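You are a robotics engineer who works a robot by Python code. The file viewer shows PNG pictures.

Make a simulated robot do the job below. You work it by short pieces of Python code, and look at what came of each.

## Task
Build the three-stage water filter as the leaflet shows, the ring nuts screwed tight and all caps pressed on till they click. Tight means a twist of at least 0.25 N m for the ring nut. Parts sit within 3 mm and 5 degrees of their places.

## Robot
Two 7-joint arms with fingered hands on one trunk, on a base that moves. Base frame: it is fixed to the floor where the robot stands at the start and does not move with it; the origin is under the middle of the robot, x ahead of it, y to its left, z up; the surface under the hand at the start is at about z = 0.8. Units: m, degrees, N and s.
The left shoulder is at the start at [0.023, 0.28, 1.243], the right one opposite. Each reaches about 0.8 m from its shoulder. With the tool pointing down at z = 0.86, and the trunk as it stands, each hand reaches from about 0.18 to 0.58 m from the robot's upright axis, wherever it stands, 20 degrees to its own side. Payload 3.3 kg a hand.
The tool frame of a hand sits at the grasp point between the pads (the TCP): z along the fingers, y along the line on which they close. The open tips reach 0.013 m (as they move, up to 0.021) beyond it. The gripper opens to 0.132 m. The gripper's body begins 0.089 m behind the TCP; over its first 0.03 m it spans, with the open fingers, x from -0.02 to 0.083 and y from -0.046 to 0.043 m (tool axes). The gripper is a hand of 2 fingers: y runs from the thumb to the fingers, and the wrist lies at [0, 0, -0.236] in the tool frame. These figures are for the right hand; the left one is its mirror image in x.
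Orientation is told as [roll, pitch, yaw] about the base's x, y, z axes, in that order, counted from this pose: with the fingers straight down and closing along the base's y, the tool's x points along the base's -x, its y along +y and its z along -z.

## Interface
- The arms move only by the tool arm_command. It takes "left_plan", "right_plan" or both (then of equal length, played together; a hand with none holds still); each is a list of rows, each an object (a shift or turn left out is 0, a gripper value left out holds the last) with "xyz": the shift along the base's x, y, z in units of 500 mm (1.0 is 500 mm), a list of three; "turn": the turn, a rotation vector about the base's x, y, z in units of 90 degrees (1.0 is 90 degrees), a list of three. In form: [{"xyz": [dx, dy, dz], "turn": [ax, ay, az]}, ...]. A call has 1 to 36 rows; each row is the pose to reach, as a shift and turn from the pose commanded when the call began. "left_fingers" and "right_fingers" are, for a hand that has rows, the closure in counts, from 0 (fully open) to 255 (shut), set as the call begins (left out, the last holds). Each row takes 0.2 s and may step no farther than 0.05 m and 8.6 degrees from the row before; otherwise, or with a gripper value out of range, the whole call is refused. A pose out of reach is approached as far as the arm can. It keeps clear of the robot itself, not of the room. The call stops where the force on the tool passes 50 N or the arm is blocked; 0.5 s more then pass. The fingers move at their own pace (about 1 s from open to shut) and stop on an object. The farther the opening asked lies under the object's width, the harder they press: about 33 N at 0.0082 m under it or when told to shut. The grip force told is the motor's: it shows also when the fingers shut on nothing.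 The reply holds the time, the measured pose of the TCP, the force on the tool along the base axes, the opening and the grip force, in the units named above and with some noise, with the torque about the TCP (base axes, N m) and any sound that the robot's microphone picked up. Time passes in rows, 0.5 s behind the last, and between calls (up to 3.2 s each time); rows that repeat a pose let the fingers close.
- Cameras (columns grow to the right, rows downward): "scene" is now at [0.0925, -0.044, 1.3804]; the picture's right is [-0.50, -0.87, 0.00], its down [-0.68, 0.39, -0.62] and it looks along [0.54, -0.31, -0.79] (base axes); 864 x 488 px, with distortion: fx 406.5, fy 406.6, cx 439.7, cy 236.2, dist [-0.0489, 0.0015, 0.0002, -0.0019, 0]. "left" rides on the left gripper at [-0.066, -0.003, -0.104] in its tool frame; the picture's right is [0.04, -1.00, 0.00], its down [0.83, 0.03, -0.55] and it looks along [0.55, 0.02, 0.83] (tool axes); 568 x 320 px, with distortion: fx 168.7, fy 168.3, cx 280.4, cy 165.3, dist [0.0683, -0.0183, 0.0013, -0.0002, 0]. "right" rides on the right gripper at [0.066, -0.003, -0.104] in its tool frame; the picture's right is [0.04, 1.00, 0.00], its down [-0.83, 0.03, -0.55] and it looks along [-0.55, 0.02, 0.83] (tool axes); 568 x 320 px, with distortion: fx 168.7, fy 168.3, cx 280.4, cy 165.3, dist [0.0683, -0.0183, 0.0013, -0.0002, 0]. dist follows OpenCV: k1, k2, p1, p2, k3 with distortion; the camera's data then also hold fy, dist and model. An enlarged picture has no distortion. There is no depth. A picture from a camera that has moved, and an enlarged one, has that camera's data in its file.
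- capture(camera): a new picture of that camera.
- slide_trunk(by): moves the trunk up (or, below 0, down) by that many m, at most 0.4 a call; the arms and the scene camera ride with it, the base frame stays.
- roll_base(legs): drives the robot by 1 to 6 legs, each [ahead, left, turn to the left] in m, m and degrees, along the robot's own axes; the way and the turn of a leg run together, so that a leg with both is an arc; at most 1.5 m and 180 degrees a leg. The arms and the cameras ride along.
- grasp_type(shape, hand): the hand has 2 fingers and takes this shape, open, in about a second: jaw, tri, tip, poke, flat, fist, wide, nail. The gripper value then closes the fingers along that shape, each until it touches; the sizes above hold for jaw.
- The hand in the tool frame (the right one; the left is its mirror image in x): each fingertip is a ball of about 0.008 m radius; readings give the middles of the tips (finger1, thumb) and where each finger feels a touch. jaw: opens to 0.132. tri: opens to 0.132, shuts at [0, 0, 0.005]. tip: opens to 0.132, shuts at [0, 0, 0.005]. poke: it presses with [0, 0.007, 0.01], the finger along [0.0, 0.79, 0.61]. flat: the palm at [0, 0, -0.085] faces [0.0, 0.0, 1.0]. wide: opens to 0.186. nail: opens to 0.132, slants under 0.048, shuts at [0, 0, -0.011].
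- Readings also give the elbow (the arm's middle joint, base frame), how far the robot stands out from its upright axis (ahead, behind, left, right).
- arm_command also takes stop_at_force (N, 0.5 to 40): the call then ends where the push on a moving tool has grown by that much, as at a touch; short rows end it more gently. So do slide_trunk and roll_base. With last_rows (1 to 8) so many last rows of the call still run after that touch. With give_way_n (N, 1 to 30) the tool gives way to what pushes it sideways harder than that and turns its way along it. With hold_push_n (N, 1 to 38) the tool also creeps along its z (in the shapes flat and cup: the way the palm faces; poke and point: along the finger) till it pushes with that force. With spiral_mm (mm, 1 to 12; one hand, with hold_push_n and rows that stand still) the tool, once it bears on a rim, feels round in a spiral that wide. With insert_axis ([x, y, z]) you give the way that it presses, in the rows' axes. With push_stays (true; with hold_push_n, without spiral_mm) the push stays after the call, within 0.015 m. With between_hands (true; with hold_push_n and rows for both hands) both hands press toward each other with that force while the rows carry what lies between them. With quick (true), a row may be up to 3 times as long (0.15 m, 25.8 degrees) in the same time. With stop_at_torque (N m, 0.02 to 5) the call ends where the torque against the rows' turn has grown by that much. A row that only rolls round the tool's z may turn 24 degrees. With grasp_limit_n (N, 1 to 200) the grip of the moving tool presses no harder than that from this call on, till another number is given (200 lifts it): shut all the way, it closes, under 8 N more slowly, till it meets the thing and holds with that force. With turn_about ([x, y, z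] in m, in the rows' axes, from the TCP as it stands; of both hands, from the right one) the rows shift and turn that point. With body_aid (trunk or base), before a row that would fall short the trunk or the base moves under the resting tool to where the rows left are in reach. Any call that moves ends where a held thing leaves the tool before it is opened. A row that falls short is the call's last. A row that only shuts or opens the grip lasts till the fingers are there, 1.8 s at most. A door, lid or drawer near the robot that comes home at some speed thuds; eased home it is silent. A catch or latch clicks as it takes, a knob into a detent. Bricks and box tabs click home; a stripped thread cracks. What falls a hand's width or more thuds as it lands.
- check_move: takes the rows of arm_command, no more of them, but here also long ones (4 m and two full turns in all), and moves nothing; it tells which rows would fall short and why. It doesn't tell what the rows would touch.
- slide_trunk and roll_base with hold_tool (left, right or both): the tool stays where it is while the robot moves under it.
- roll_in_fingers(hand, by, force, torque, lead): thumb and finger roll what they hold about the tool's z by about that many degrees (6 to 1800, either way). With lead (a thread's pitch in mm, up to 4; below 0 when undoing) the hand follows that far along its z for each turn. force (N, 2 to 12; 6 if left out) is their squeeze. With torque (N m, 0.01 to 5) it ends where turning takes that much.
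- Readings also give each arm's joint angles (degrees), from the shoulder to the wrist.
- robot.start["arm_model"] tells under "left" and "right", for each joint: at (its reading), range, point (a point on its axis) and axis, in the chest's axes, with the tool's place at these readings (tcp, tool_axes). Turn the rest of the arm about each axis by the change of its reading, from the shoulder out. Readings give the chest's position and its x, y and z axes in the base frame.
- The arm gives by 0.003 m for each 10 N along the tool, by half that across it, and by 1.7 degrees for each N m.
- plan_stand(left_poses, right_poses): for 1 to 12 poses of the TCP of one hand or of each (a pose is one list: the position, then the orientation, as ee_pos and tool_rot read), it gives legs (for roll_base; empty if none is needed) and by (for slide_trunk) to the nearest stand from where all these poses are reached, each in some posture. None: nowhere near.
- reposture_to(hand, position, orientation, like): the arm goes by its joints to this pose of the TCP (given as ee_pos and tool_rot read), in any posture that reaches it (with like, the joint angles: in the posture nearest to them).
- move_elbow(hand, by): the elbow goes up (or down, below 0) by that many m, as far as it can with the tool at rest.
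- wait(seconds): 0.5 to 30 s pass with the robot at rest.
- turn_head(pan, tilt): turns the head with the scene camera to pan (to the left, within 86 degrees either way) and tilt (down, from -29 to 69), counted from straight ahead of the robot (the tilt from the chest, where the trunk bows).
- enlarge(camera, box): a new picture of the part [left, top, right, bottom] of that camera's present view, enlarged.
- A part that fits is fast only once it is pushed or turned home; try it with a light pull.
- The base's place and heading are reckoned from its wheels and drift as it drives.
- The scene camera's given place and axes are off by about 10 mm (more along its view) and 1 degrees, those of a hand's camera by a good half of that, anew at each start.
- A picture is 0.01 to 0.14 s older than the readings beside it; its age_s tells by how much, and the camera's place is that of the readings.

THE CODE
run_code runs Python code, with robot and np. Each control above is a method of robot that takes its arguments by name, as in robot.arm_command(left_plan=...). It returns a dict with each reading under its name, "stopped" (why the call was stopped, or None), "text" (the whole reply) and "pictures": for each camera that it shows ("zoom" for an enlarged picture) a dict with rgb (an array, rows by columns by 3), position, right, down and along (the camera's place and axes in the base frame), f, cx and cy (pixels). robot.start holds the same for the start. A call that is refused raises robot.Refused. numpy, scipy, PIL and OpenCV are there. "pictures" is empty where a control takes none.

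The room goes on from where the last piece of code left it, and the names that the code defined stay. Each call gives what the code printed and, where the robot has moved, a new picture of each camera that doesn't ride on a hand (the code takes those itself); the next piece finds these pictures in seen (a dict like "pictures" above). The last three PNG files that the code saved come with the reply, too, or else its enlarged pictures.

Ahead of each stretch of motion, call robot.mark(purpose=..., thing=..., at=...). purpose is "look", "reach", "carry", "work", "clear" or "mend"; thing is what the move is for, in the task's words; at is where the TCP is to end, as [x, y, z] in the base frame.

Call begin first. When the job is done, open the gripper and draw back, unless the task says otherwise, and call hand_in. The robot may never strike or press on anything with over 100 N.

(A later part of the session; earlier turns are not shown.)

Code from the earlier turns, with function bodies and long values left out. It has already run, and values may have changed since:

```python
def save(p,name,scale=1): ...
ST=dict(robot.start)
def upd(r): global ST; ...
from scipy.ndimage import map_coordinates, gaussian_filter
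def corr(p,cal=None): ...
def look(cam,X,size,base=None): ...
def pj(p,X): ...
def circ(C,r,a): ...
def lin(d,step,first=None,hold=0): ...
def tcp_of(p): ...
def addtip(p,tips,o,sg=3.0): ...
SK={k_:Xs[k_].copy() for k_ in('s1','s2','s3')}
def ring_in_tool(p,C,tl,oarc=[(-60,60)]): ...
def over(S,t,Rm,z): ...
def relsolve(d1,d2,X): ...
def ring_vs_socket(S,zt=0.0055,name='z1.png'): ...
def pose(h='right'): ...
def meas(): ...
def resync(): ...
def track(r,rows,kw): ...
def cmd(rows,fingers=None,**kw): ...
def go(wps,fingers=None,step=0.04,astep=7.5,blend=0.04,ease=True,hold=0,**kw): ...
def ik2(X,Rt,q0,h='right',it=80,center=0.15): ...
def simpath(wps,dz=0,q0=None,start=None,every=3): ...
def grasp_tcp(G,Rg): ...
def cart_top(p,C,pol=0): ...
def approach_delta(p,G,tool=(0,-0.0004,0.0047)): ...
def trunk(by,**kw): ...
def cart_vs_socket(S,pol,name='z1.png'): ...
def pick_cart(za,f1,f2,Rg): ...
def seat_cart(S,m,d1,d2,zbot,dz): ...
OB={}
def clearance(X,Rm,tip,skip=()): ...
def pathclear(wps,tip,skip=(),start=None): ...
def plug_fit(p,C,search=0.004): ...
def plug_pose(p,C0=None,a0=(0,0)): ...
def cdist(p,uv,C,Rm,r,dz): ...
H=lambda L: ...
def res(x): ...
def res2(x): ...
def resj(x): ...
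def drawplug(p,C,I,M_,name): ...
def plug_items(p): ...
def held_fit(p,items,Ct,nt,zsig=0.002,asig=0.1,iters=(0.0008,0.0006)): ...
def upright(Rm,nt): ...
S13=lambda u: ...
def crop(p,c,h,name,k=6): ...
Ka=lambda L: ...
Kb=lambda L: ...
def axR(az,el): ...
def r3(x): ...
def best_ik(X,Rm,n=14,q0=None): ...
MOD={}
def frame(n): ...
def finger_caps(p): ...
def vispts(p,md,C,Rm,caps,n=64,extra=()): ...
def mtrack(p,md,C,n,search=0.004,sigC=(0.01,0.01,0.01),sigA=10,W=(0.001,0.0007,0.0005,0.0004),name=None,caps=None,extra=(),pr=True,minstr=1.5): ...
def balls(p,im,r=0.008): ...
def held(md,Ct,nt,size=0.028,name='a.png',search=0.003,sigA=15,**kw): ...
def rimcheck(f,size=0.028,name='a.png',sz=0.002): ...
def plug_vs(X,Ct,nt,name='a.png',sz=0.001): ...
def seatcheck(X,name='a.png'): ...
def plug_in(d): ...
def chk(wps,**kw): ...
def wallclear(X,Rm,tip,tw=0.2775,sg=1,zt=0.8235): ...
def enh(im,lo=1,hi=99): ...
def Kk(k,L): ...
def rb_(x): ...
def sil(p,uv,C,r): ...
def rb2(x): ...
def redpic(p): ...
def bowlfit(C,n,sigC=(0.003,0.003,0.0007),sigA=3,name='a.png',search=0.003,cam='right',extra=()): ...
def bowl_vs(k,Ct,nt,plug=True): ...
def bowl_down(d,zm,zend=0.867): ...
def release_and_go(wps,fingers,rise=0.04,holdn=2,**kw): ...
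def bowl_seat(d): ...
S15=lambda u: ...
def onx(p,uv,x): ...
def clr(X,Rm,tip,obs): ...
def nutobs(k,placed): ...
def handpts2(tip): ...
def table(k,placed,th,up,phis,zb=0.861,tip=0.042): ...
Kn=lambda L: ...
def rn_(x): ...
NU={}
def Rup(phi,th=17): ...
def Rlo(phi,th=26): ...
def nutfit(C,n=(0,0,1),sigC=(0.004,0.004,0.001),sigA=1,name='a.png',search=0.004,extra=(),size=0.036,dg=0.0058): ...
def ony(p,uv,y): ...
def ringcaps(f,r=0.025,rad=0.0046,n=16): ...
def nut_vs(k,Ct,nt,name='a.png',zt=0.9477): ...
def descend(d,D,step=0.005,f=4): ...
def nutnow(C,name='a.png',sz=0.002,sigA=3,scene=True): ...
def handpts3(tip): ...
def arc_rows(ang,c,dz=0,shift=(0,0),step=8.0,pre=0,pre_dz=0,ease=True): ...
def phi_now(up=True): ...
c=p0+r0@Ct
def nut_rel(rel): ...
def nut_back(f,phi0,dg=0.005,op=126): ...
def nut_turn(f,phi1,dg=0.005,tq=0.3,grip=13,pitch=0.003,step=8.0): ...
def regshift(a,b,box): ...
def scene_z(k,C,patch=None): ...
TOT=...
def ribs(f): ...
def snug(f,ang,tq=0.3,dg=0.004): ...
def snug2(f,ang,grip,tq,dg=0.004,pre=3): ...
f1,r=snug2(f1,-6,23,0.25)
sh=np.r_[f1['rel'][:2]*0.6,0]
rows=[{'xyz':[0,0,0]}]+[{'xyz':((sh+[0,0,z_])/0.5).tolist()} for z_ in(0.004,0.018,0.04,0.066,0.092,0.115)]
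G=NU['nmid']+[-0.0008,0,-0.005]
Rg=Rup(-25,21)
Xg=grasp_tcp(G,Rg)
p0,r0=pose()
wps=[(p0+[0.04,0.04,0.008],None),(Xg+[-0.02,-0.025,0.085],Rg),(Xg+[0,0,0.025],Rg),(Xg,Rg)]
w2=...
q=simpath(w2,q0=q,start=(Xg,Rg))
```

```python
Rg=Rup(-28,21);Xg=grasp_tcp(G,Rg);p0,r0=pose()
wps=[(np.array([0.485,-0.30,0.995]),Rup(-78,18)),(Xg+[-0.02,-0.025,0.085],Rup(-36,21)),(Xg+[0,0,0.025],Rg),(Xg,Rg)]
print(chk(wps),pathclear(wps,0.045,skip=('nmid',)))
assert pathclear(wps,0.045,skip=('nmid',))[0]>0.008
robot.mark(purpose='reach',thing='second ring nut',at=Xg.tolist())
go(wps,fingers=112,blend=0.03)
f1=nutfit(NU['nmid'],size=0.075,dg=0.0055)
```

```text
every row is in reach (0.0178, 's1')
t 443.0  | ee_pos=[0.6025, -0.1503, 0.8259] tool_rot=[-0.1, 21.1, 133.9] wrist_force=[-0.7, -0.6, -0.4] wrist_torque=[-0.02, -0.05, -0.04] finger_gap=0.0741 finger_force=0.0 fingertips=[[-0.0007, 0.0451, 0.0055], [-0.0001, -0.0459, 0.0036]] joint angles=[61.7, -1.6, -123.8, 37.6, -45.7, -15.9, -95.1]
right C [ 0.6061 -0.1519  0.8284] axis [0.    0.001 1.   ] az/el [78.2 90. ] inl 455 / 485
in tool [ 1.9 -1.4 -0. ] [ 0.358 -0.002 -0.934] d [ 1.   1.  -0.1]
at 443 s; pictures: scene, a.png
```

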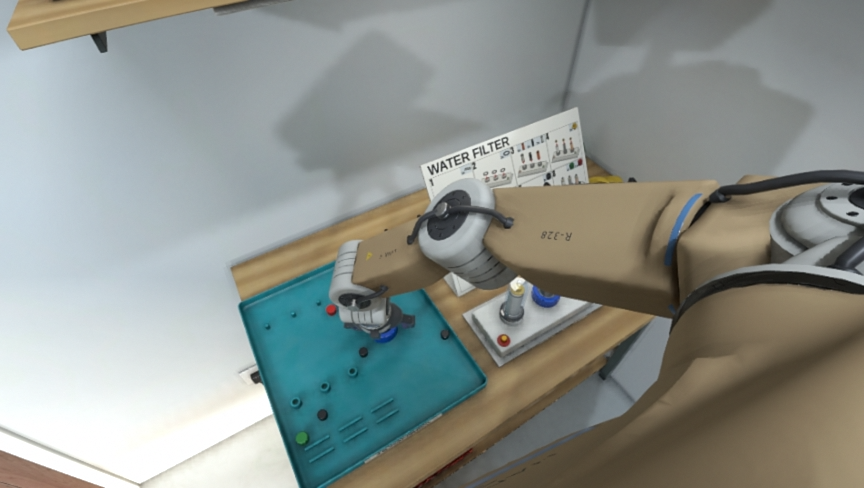

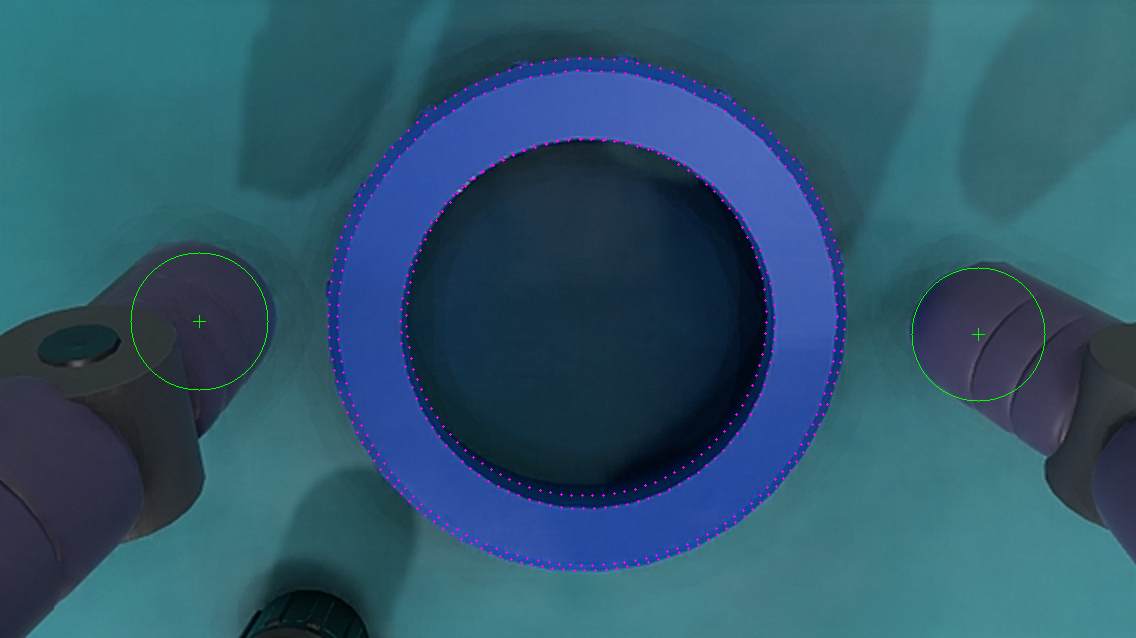

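```python
cmd([{'xyz':(f1['d']*[0.8,0.8,1]/0.5).tolist()}]*4,fingers=255,grasp_limit_n=13)
assert 0.049<ST['right_finger_gap']<0.06
robot.mark(purpose='carry',thing='ring nut over the white stage bowl',at=[0.419,-0.333,0.874])
cmd(lin([0,0,0.03],0.01))
Pc,Rc_=meas();f1=nutfit(Pc+Rc_@np.array([0.002,0,0]),size=0.075,sigA=5,sigC=(0.003,0.003,0.003))
Ct,nt=f1['Ct'],f1['nt'];assert f1['n'][2]>0.9995
Rg=Rup(-26,21);Xh=np.r_[SK['s1'][:2],0.976]-Rg@Ct;p0,r0=pose()
wps=[(np.r_[p0[:2]+[-0.05,-0.05],0.995],None),(Xh+[0.005,0.005,0.024],Rg),(Xh,Rg)]
go(wps,step=0.035,blend=0.022)
d,f1,g,h=nut_vs('s1',Ct,nt)
```

```text
t 444.3  | ee_pos=[0.6051, -0.1517, 0.8259] tool_rot=[-0.1, 20.9, 134.0] wrist_force=[0.5, 0.3, 0.6] mean force=[-0.23, 0.14, 0.11] wrist_torque=[0.01, 0.01, 0.0] finger_gap=0.0524 finger_force=13.3 fingertips=[[-0.0003, 0.034, 0.0047], [0.0004, -0.0352, 0.0047]] touch=[[0.0002, 0.0288, 0.0053], [-0.0002, -0.0281, 0.0053]] joint angles=[61.5, -2.0, -123.9, 36.8, -45.6, -15.5, -95.4]
t 445.9  | ee_pos=[0.6045, -0.1511, 0.8561] tool_rot=[-0.1, 20.9, 134.0] wrist_force=[0.2, 0.4, -0.7] wrist_torque=[-0.01, 0.01, -0.03] finger_gap=0.0515 finger_force=13.5 fingertips=[[-0.0003, 0.034, 0.0047], [-0.0001, -0.0331, 0.0036]] touch=[[0.0004, 0.0292, 0.0053], [-0.0004, -0.0274, 0.0046]] joint angles=[67.0, 2.6, -121.6, 49.7, -50.2, -19.7, -90.8]
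right C [ 0.6046 -0.1514  0.8577] axis [0.005 0.006 1.   ] az/el [46.3 89.5] inl 409 / 446
in tool [ 1.7  0.2 -1.1] [ 0.359 -0.009 -0.933] d [-0.6  0.3  0.5]
t 449.3  | ee_pos=[0.4178, -0.3332, 0.9731] tool_rot=[-0.2, 21.1, 136.2] wrist_force=[-0.2, 0.2, 0.2] wrist_torque=[0.01, 0.02, 0.0] finger_gap=0.0515 finger_force=13.4 fingertips=[[-0.0003, 0.034, 0.0047], [-0.0001, -0.0331, 0.0036]] touch=[[0.0008, 0.0289, 0.0052], [0.0006, -0.0277, 0.0042]] joint angles=[84.4, 64.0, -122.5, 119.4, -53.8, -40.6, -98.6]
right C [ 0.4191 -0.3345  0.9756] axis [0.007 0.003 1.   ] az/el [25.1 89.5] inl 385 / 444
right C [ 0.4187 -0.3324  0.9469] axis [ 0.001 -0.001  1.   ] az/el [-31.3  89.9] inl 136 / 206
right C [ 0.4193 -0.3335  0.9327] axis [0.001 0.    1.   ] az/el [ 6.3 89.9] inl 133 / 159
nut to bowl top [ -0.4   2.  -28.6] to plug [  0.2   1.  -42.9] in tool [ 1.8  0.2 -1. ]
at 449 s; pictures: scene, a.png
```

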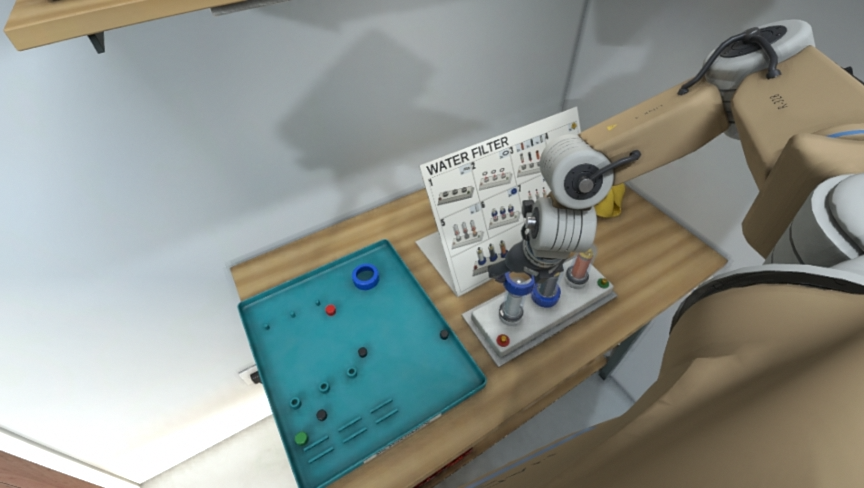

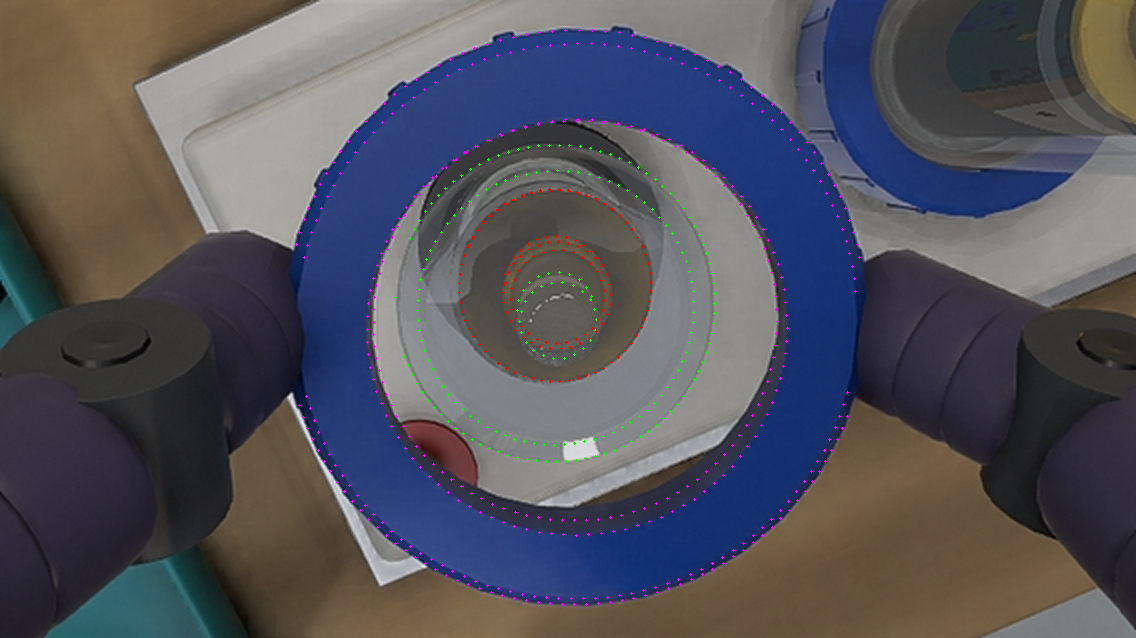

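```python
descend(d*0.9,0.022,0.006)
d,f1,g,h=nut_vs('s1',Ct,nt)
if np.linalg.norm(d[:2])<0.0016:
    r=descend(d*0.7,f1['C'][2]-0.872,0.005,f=4.5)
    Pc,Rc_=meas();print(Pc+Rc_@Ct)
    if (Pc+Rc_@Ct)[2]<0.89: f1=nutnow(Pc+Rc_@Ct)
    else: d,f1,g,h=nut_vs('s1',Ct,nt)
```

```text
t 450.6  | ee_pos=[0.4182, -0.3307, 0.9513] tool_rot=[0.1, 21.0, 136.3] wrist_force=[-1.0, -0.1, 0.3] wrist_torque=[0.02, -0.02, 0.0] finger_gap=0.0515 finger_force=12.8 fingertips=[[-0.0003, 0.034, 0.0047], [-0.0001, -0.0331, 0.0036]] touch=[[0.0004, 0.0295, 0.0058], [0.001, -0.0282, 0.0033]] joint angles=[80.5, 62.2, -123.0, 116.1, -48.8, -41.9, -101.4]
right C [ 0.4201 -0.3311  0.954 ] axis [0.007 0.004 1.   ] az/el [30.6 89.5] inl 390 / 444
right C [ 0.4208 -0.3298  0.9484] axis [ 0.002 -0.     1.   ] az/el [-13.5  89.9] inl 83 / 171
right C [ 0.42   -0.3325  0.9323] axis [0.003 0.001 1.   ] az/el [13.6 89.8] inl 131 / 157
nut to bowl top [ 0.7  1.3 -5.6] to plug [ -0.1  -1.4 -21.8] in tool [ 1.7  0.2 -1. ]
t 451.7 STOP:stopped in row 3 (right hand): the force on the tool changed by as much as was asked; the commanded pose now l | ee_pos=[0.42, -0.33, 0.9475] tool_rot=[-0.1, 21.1, 136.1] wrist_force=[0.4, -0.2, 1.9] wrist_torque=[-0.02, 0.02, 0.0] finger_gap=0.0519 finger_force=13.1 fingertips=[[0.0004, 0.0346, 0.0045], [-0.0001, -0.0331, 0.0036]] touch=[[0.0011, 0.0281, 0.0044], [0.0002, -0.0278, 0.004]] joint angles=[79.6, 61.8, -122.9, 115.3, -47.8, -42.2, -101.9]
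[ 0.4207 -0.3311  0.9492]
right C [ 0.4208 -0.3312  0.9495] axis [0.021 0.005 1.   ] az/el [13.7 88.8] inl 391 / 448
right C [ 0.4178 -0.3315  0.9481] axis [ 0.001 -0.001  1.   ] az/el [-41.8  89.9] inl 83 / 163
right C [ 0.42   -0.3334  0.9322] axis [0.001 0.001 1.   ] az/el [53.1 89.9] inl 107 / 157
nut to bowl top [-3.  -0.3 -1.4] to plug [ -0.8  -2.2 -17.4] in tool [ 1.9  0.  -1.4]
at 452 s; pictures: scene, a.png
```

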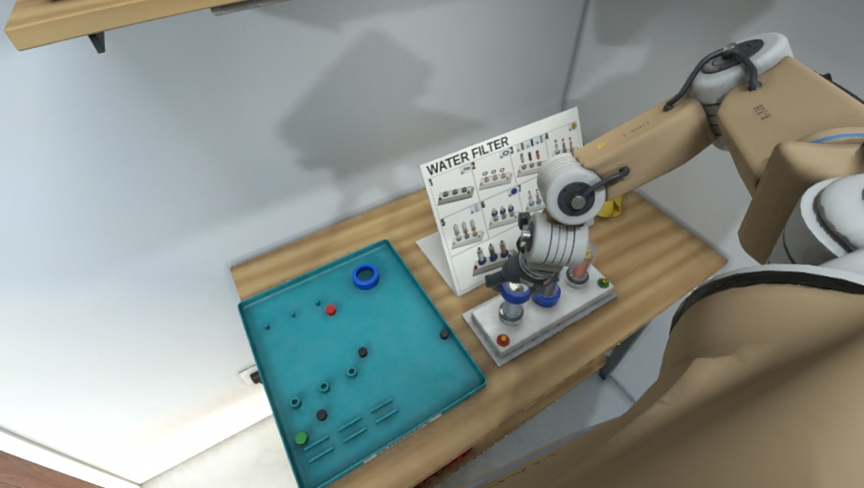

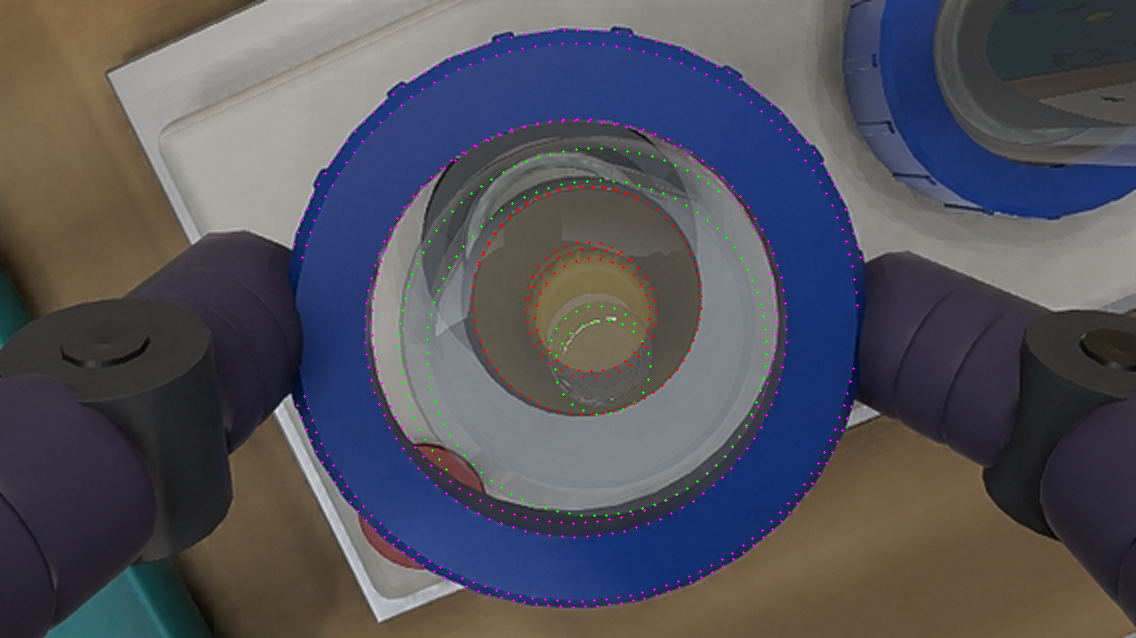

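```python
robot.mark(purpose='carry',thing='ring nut over the white stage bowl',at=[0.419,-0.333,0.874])
cmd([{'xyz':[0,0,0.0012/0.5]},{'xyz':[-0.0022/0.5,-0.0009/0.5,0.0012/0.5]}])
d,f1,g,h=nut_vs('s1',Ct,nt)
za=look('right',f1['C'],0.045);save(za,'b.png',2)
```

```text
t 452.5  | ee_pos=[0.4151, -0.331, 0.9464] tool_rot=[-0.2, 21.1, 136.1] wrist_force=[0.2, 0.3, -0.3] wrist_torque=[0.02, -0.01, -0.04] finger_gap=0.0519 finger_force=13.4 fingertips=[[0.0001, 0.0335, 0.0034], [-0.0001, -0.0331, 0.0036]] touch=[[0.0003, 0.028, 0.0039], [0.0001, -0.027, 0.004]] joint angles=[79.5, 62.4, -123.1, 116.0, -47.4, -42.6, -102.2]
right C [ 0.418 -0.331  0.949] axis [-0.007  0.026  1.   ] az/el [104.7  88.5] inl 394 / 442
right C [ 0.419  -0.3296  0.9482] axis [ 0.002 -0.001  1.   ] az/el [-32.5  89.9] inl 73 / 162
right C [ 0.4211 -0.333   0.932 ] axis [0.    0.002 1.   ] az/el [82.9 89.9] inl 118 / 153
nut to bowl top [ 1.   1.3 -0.7] to plug [  3.1  -2.  -16.9] in tool [ 1.7  0.  -1.4]
at 453 s; pictures: scene, a.png, b.png
```

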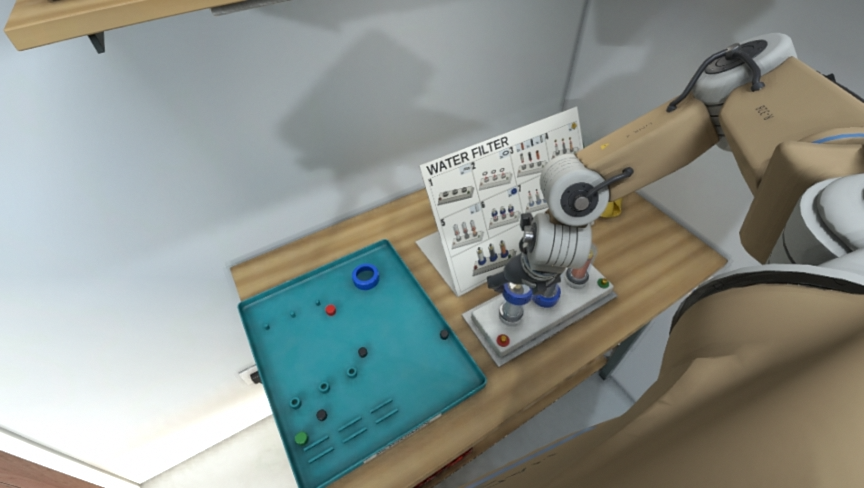

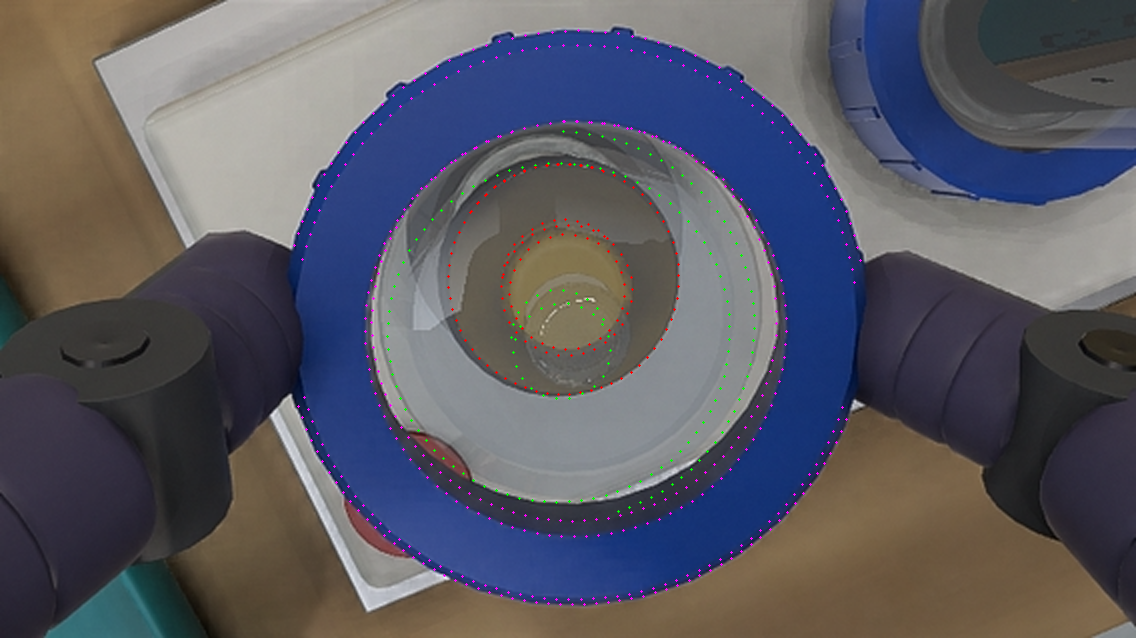

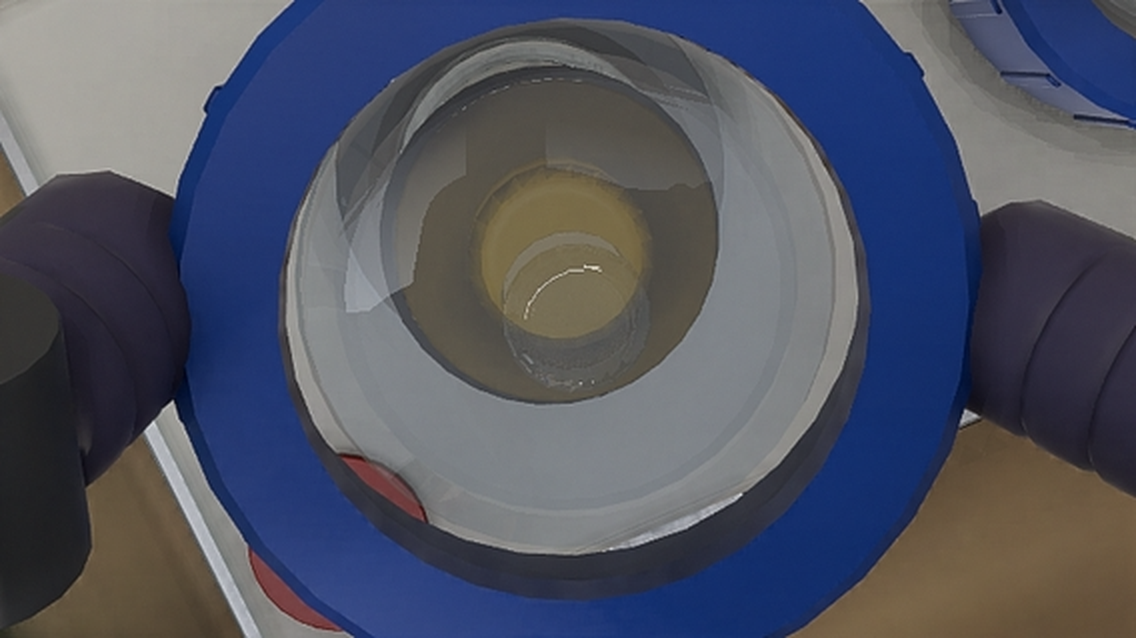

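```python
rows=[{'xyz':(np.array([0.0020,-0.0010,-z_])/0.5).tolist()} for z_ in np.arange(0.003,0.0601,0.005)]
r=cmd(rows,stop_at_force=4.5)
d,f1,g,h=nut_vs('s1',Ct,nt)
zb=look('scene',f1['C']+[0,0,0.0],0.06);save(zb,'b.png',1.3)
```

```text
t 455.4  | ee_pos=[0.4171, -0.3306, 0.891] tool_rot=[0.0, 21.1, 136.2] wrist_force=[0.4, 0.1, -0.1] wrist_torque=[-0.03, -0.01, -0.02] finger_gap=0.0509 finger_force=13.0 fingertips=[[0.0002, 0.0343, 0.0051], [-0.0005, -0.0332, 0.0033]] touch=[[0.0002, 0.0281, 0.0049], [-0.0006, -0.0284, 0.0033]] joint angles=[70.1, 57.1, -124.5, 105.1, -33.6, -42.4, -110.0]
right C [ 0.419  -0.3313  0.8931] axis [-0.004 -0.002  1.   ] az/el [-154.2   89.7] inl 290 / 446
right C [ 0.4192 -0.3315  0.9467] axis [0.005 0.002 1.   ] az/el [16.6 89.7] inl 63 / 215
right C [ 0.4197 -0.3328  0.9328] axis [0.    0.001 1.   ] az/el [51.3 90. ] inl 110 / 156
nut to bowl top [ 0.2 -0.2 53.6] to plug [ 0.7 -1.4 39.7] in tool [ 1.8  0.5 -1. ]
at 455 s; pictures: scene, a.png, b.png
```

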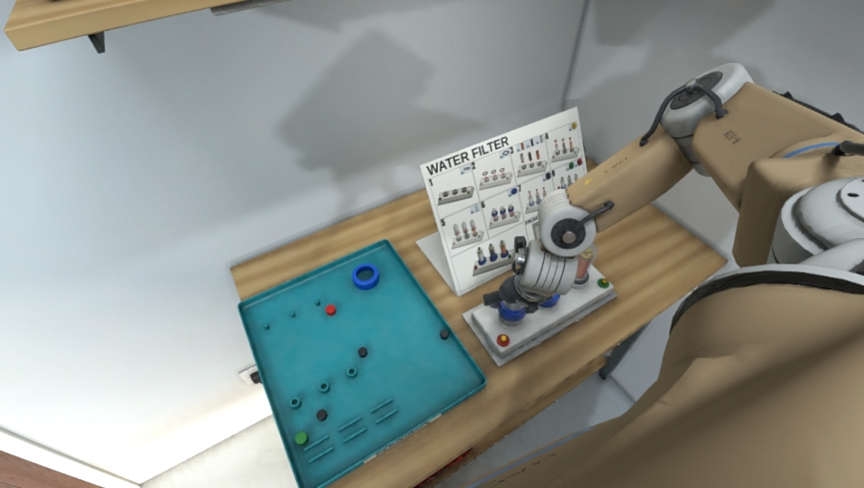

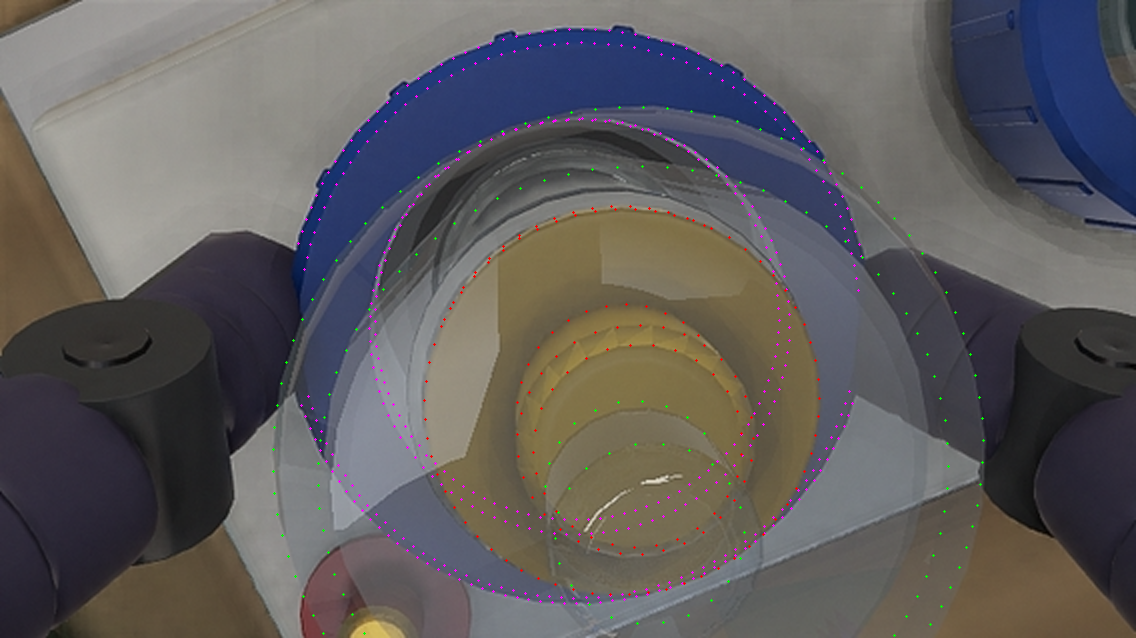

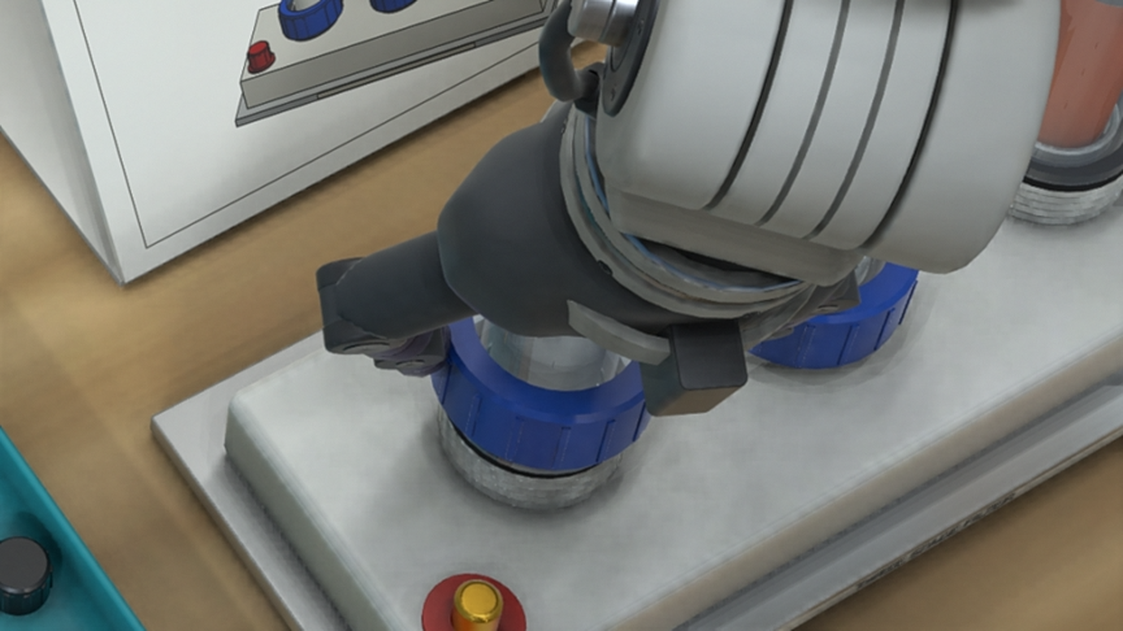

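```python
r=descend([0.0002,-0.0003],f1['C'][2]-0.871,0.003,f=4)
Pc,Rc_=meas();f1=nutnow(Pc+Rc_@Ct,scene=False)
assert 0.8725<f1['C'][2]<0.877 and f1['n'][2]>0.999
robot.mark(purpose='work',thing='screw the white stage ring nut tight',at=pose()[0].tolist())
p0,r0=pose();c=p0+r0@Ct;ph0=phi_now()
for pe in(-158,-150,-142):
    rows=arc_rows(pe-ph0,c,dz=-0.0011,pre=1,pre_dz=-0.001);t=robot.check_move(right_plan=rows)['text'];print(pe,t[:100])
    if t.startswith('every'): break
r=cmd(rows,stop_at_torque=0.3);TOT=phi_now()-ph0
Pc,Rc_=meas();f1=nutnow(Pc+Rc_@Ct,scene=False,sigA=1);g=scene_z('s1',f1['C']);print(TOT)
```

```text
t 457.4 STOP:stopped in row 8 (right hand): the force on the tool changed by as much as was asked; the commanded pose now l | ee_pos=[0.4192, -0.3315, 0.8741] tool_rot=[0.0, 21.0, 136.3] wrist_force=[-1.2, -0.7, 2.7] wrist_torque=[-0.05, 0.02, -0.01] finger_gap=0.0511 finger_force=12.6 fingertips=[[0.0002, 0.0343, 0.0051], [-0.0005, -0.0332, 0.0033]] touch=[[0.0001, 0.029, 0.0057], [-0.0002, -0.0267, 0.0041]] joint angles=[67.5, 55.2, -124.9, 101.4, -30.2, -41.7, -111.6]
right C [ 0.4183 -0.3324  0.8754] axis [-0.046  0.005  0.999] az/el [174.2  87.4] inl 118 / 141
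nut top from ball centre [-1.1 -0.2  7. ]
Traceback (most recent call last):
  File "code185", line 3, in <module>
    assert 0.8725<f1['C'][2]<0.877 and f1['n'][2]>0.999
           ^^^^^^^^^^^^^^^^^^^^^^^^^^^^^^^^^^^^^^^^^^^^
AssertionError
at 457 s; pictures: scene, a.png
```

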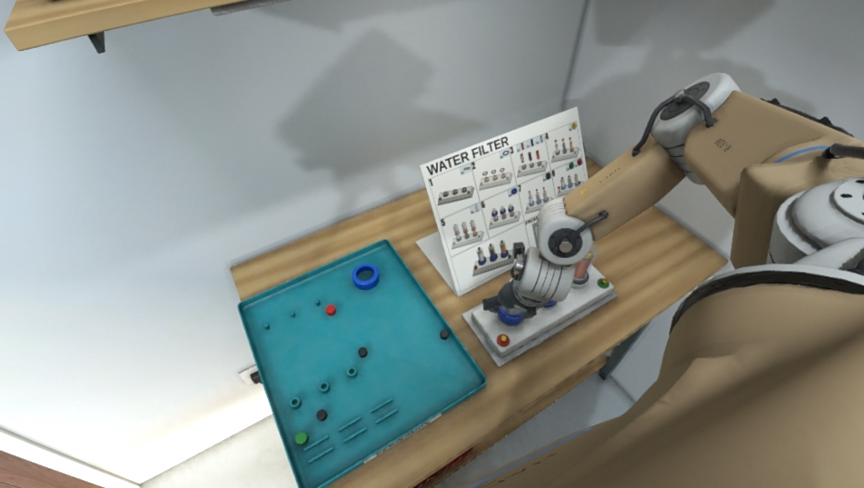

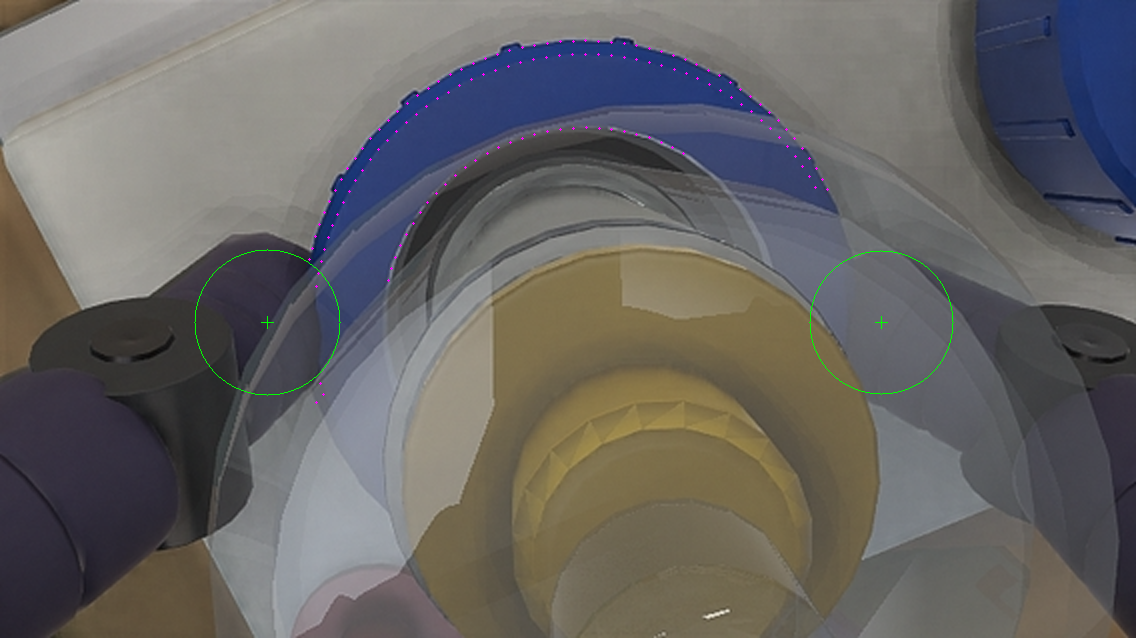

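```python
MOD['nuton']=dict(c=[(20.9,0),(27.9,0),(29.3,-2),(29.3,-23.5)],s=[(29.3,-23.5,-2),(27.9,-2,0,20.9),(14.5,-2,60),(7.5,60,70)])
f1=nutnow(f1['C'],scene=True)
```

```text
right C [ 0.4183 -0.3324  0.8752] axis [-0.045  0.015  0.999] az/el [161.9  87.3] inl 163 / 206
nut top from ball centre [-1.1 -0.1  6.7]
scene C [ 0.4194 -0.332   0.8764] axis [ 0.002 -0.004  1.   ] az/el [-69.4  89.8] inl 115 / 119
at 457 s; pictures: a.png, b.png
```

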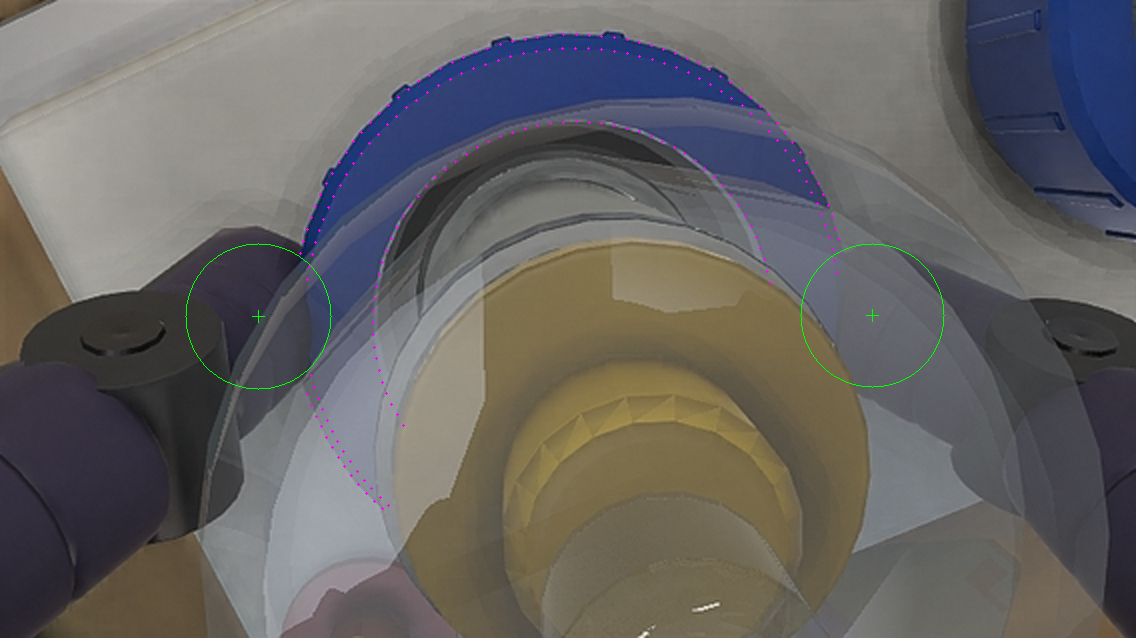

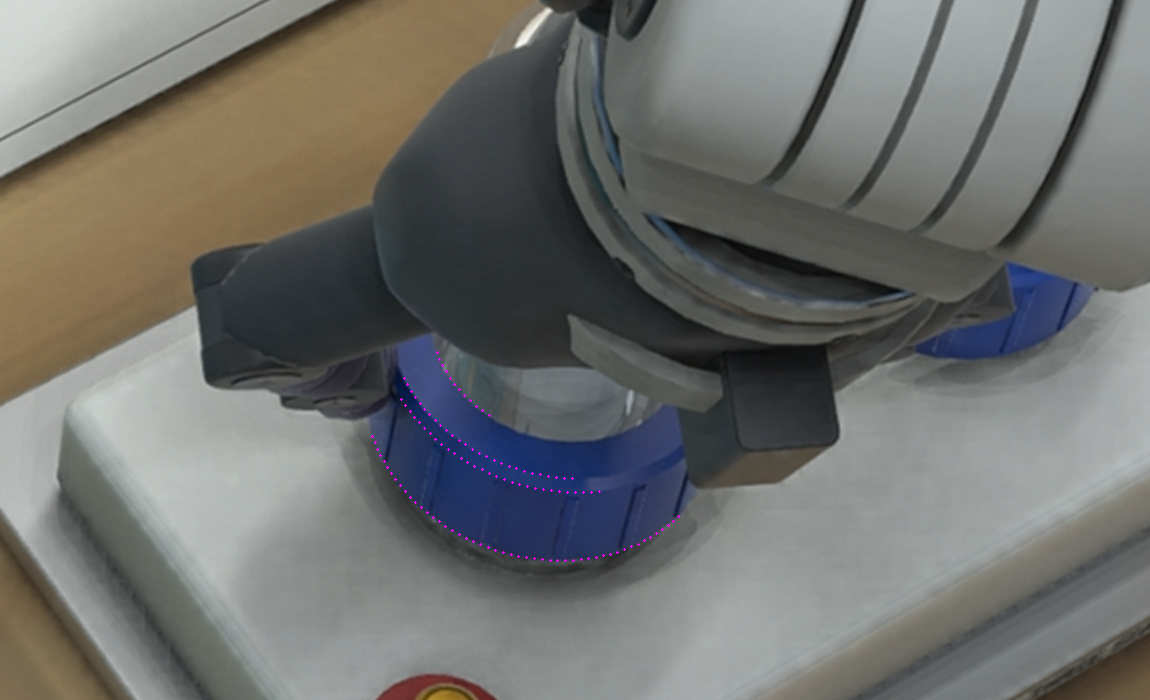

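```python
robot.mark(purpose='work',thing='screw the white stage ring nut tight',at=pose()[0].tolist())
p0,r0=pose();c=p0+r0@Ct;ph0=phi_now()
for pe in(-158,-150,-142):
    rows=arc_rows(pe-ph0,c,dz=-0.0015);t=robot.check_move(right_plan=rows)['text'];print(pe,t[:100])
    if t.startswith('every'): break
r=cmd(rows,stop_at_torque=0.3);TOT=phi_now()-ph0
Pc,Rc_=meas();f1=nutnow(Pc+Rc_@Ct,scene=False,sigA=0.7);g=scene_z('s1',f1['C'],patch=(570,170,700,270));print(TOT)
```

```text
-158 every row is in reach
right fingertips at the last pose, as now bent (base frame): [[0.416, -0.299, 
t 461.3  | ee_pos=[0.4203, -0.3321, 0.8729] tool_rot=[0.2, 21.0, 4.9] wrist_force=[-1.0, -1.6, 3.2] wrist_torque=[0.0, 0.03, 0.04] finger_gap=0.0504 finger_force=13.7 fingertips=[[-0.0003, 0.0334, 0.005], [0.0, -0.0337, 0.0043]] touch=[[-0.0001, 0.0275, 0.005], [0.0002, -0.0276, 0.0041]] joint angles=[60.4, 24.2, -93.7, 25.3, -79.1, -2.3, -13.2]
right C [ 0.4184 -0.3323  0.8751] axis [0.005 0.    1.   ] az/el [ 5.  89.7] inl 158 / 189
nut top from ball centre [ 0.  -0.2  6.7]
   scene z 0.875 tilt 0.5 shift [-0.  0.] 1.0
-131.4564302591908
at 461 s; pictures: scene, a.png, b.png
```

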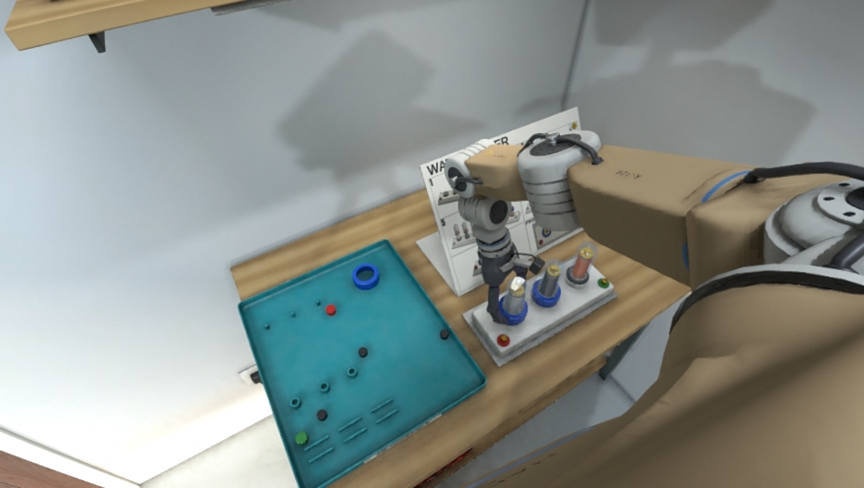

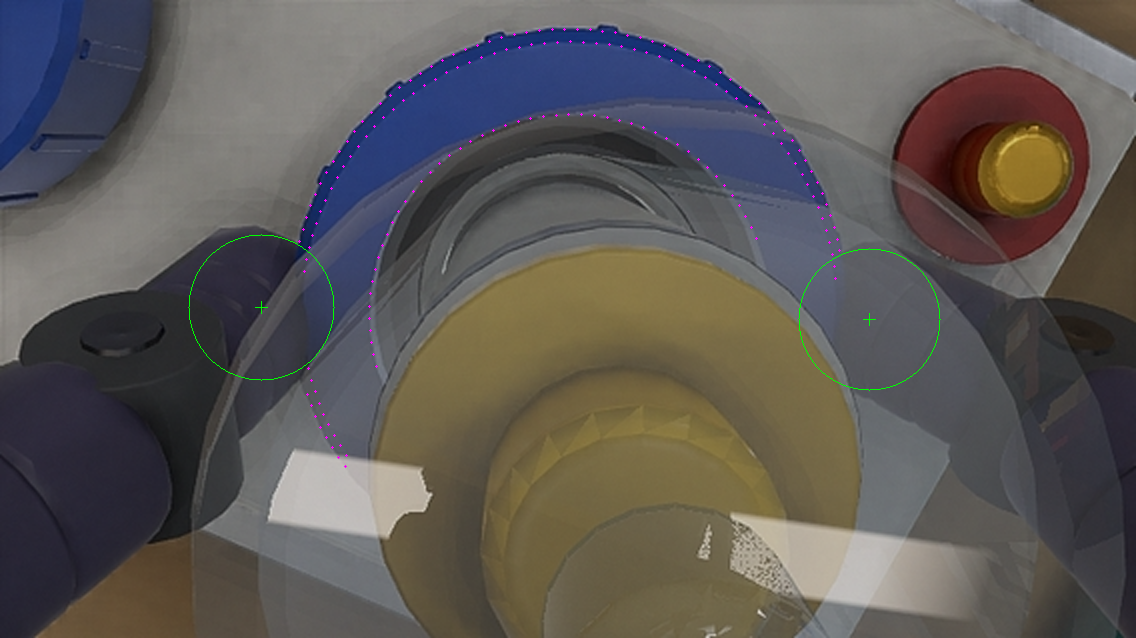

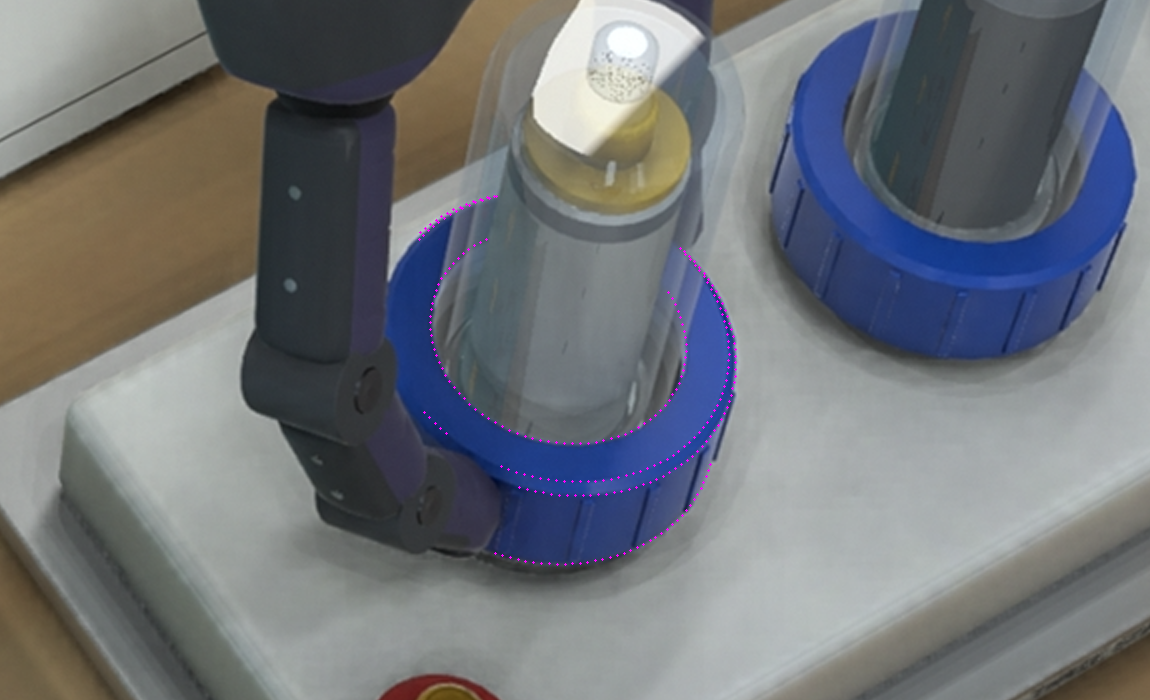

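```python
def nut_turn(f,phi1,dg=0.005,tq=0.3,grip=13,pitch=0.003,step=8.0):
    p0,r0=pose();B=p0+r0@[0,0,0.005];ang=phi1-phi_now();sh=np.r_[np.clip(f['rel'][:2],-0.002,0.002)*0.8,np.clip(f['rel'][2]-dg,-0.0015,0.0015)*0.6]
    rows=arc_rows(ang,B,dz=pitch*ang/360-0.0001,step=step)
    rows=[{'xyz':(sh/0.5).tolist()}]*4+[{'xyz':(np.array(w['xyz'])+sh/0.5).tolist(),'turn':w['turn']} for w in rows];ph0=phi_now()
    t=robot.check_move(right_plan=rows)['text'];assert t.startswith('every'),t
    r=upd(robot.arm_command(right_plan=rows,right_fingers=255,grasp_limit_n=grip,stop_at_torque=tq));track(r,rows,{})
    print('turn',round(phi_now()-ph0),(r['stopped'] or '')[:90],'F',r['right_wrist_force'],'T',r['right_wrist_torque'],'gap',r['right_finger_gap'],r['right_finger_force'],r.get('heard',''));assert 'leant' not in r['text']
    return nut_rel(np.array([0,0,dg])),r,phi_now()-ph0
for i in range(3):
    f1=nut_back(f1,-22,dg=0.005)
    if np.linalg.norm(ST['right_wrist_force'])>4: print('touching');break
    f1,r,a=nut_turn(f1,-157);TOT+=a;g=scene_z('s1',None);print('total',TOT)
    if r['stopped'] or abs(r['right_wrist_torque'][2])>0.15 or np.linalg.norm(r['right_wrist_force'])>6: break
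```

```text
back None [0.1, 0.2, 0.0] 
right C [ 0.4197 -0.333   0.8752] axis [-0.005  0.003  1.   ] az/el [155.1  89.7] inl 167 / 216
nut top from ball centre [ 0.3 -0.1  5.7]
turn -135  F [-1.5, -1.7, 3.3] T [-0.01, 0.04, 0.08] gap 0.0513 12.9 
right C [ 0.4194 -0.3335  0.8727] axis [0.006 0.001 1.   ] az/el [ 9.9 89.6] inl 158 / 189
nut top from ball centre [-0.1 -0.2  5.3]
   scene z 0.874 tilt 0.4 shift [ 0.1 -0.4] 1.0
total -266.4354888785024
back None [0.0, 0.3, 0.4] 
right C [ 0.4191 -0.3322  0.8732] axis [-0.007  0.002  1.   ] az/el [162.5  89.6] inl 171 / 216
nut top from ball centre [ 0.3 -0.6  4.9]
turn -135  F [-3.0, 0.0, 0.6] T [-0.01, 0.01, 0.03] gap 0.0508 13.1 
right C [ 0.4191 -0.3332  0.8735] axis [0.007 0.001 1.   ] az/el [ 5.4 89.6] inl 163 / 193
nut top from ball centre [0.  0.3 5.1]
   scene z 0.8729 tilt 0.5 shift [ 0.1 -1.2] 1.0
total -401.7420635240769
back None [0.1, 0.1, 0.4] 
right C [ 0.4196 -0.3322  0.8734] axis [-0.004  0.002  1.   ] az/el [156.1  89.7] inl 177 / 220
nut top from ball centre [-1.1  0.3  5. ]
turn -135  F [0.7, 0.5, 0.6] T [0.09, -0.01, 0.0] gap 0.0511 12.7 
right C [ 0.4191 -0.3329  0.8715] axis [0.005 0.    1.   ] az/el [ 2.5 89.7] inl 149 / 184
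nut top from ball centre [ 0.1 -0.3  5.4]
   scene z 0.8716 tilt 0.4 shift [ 1.7 -1.8] 0.99
total -536.9854719442799
at 493 s; pictures: scene, a.png, b.png
```

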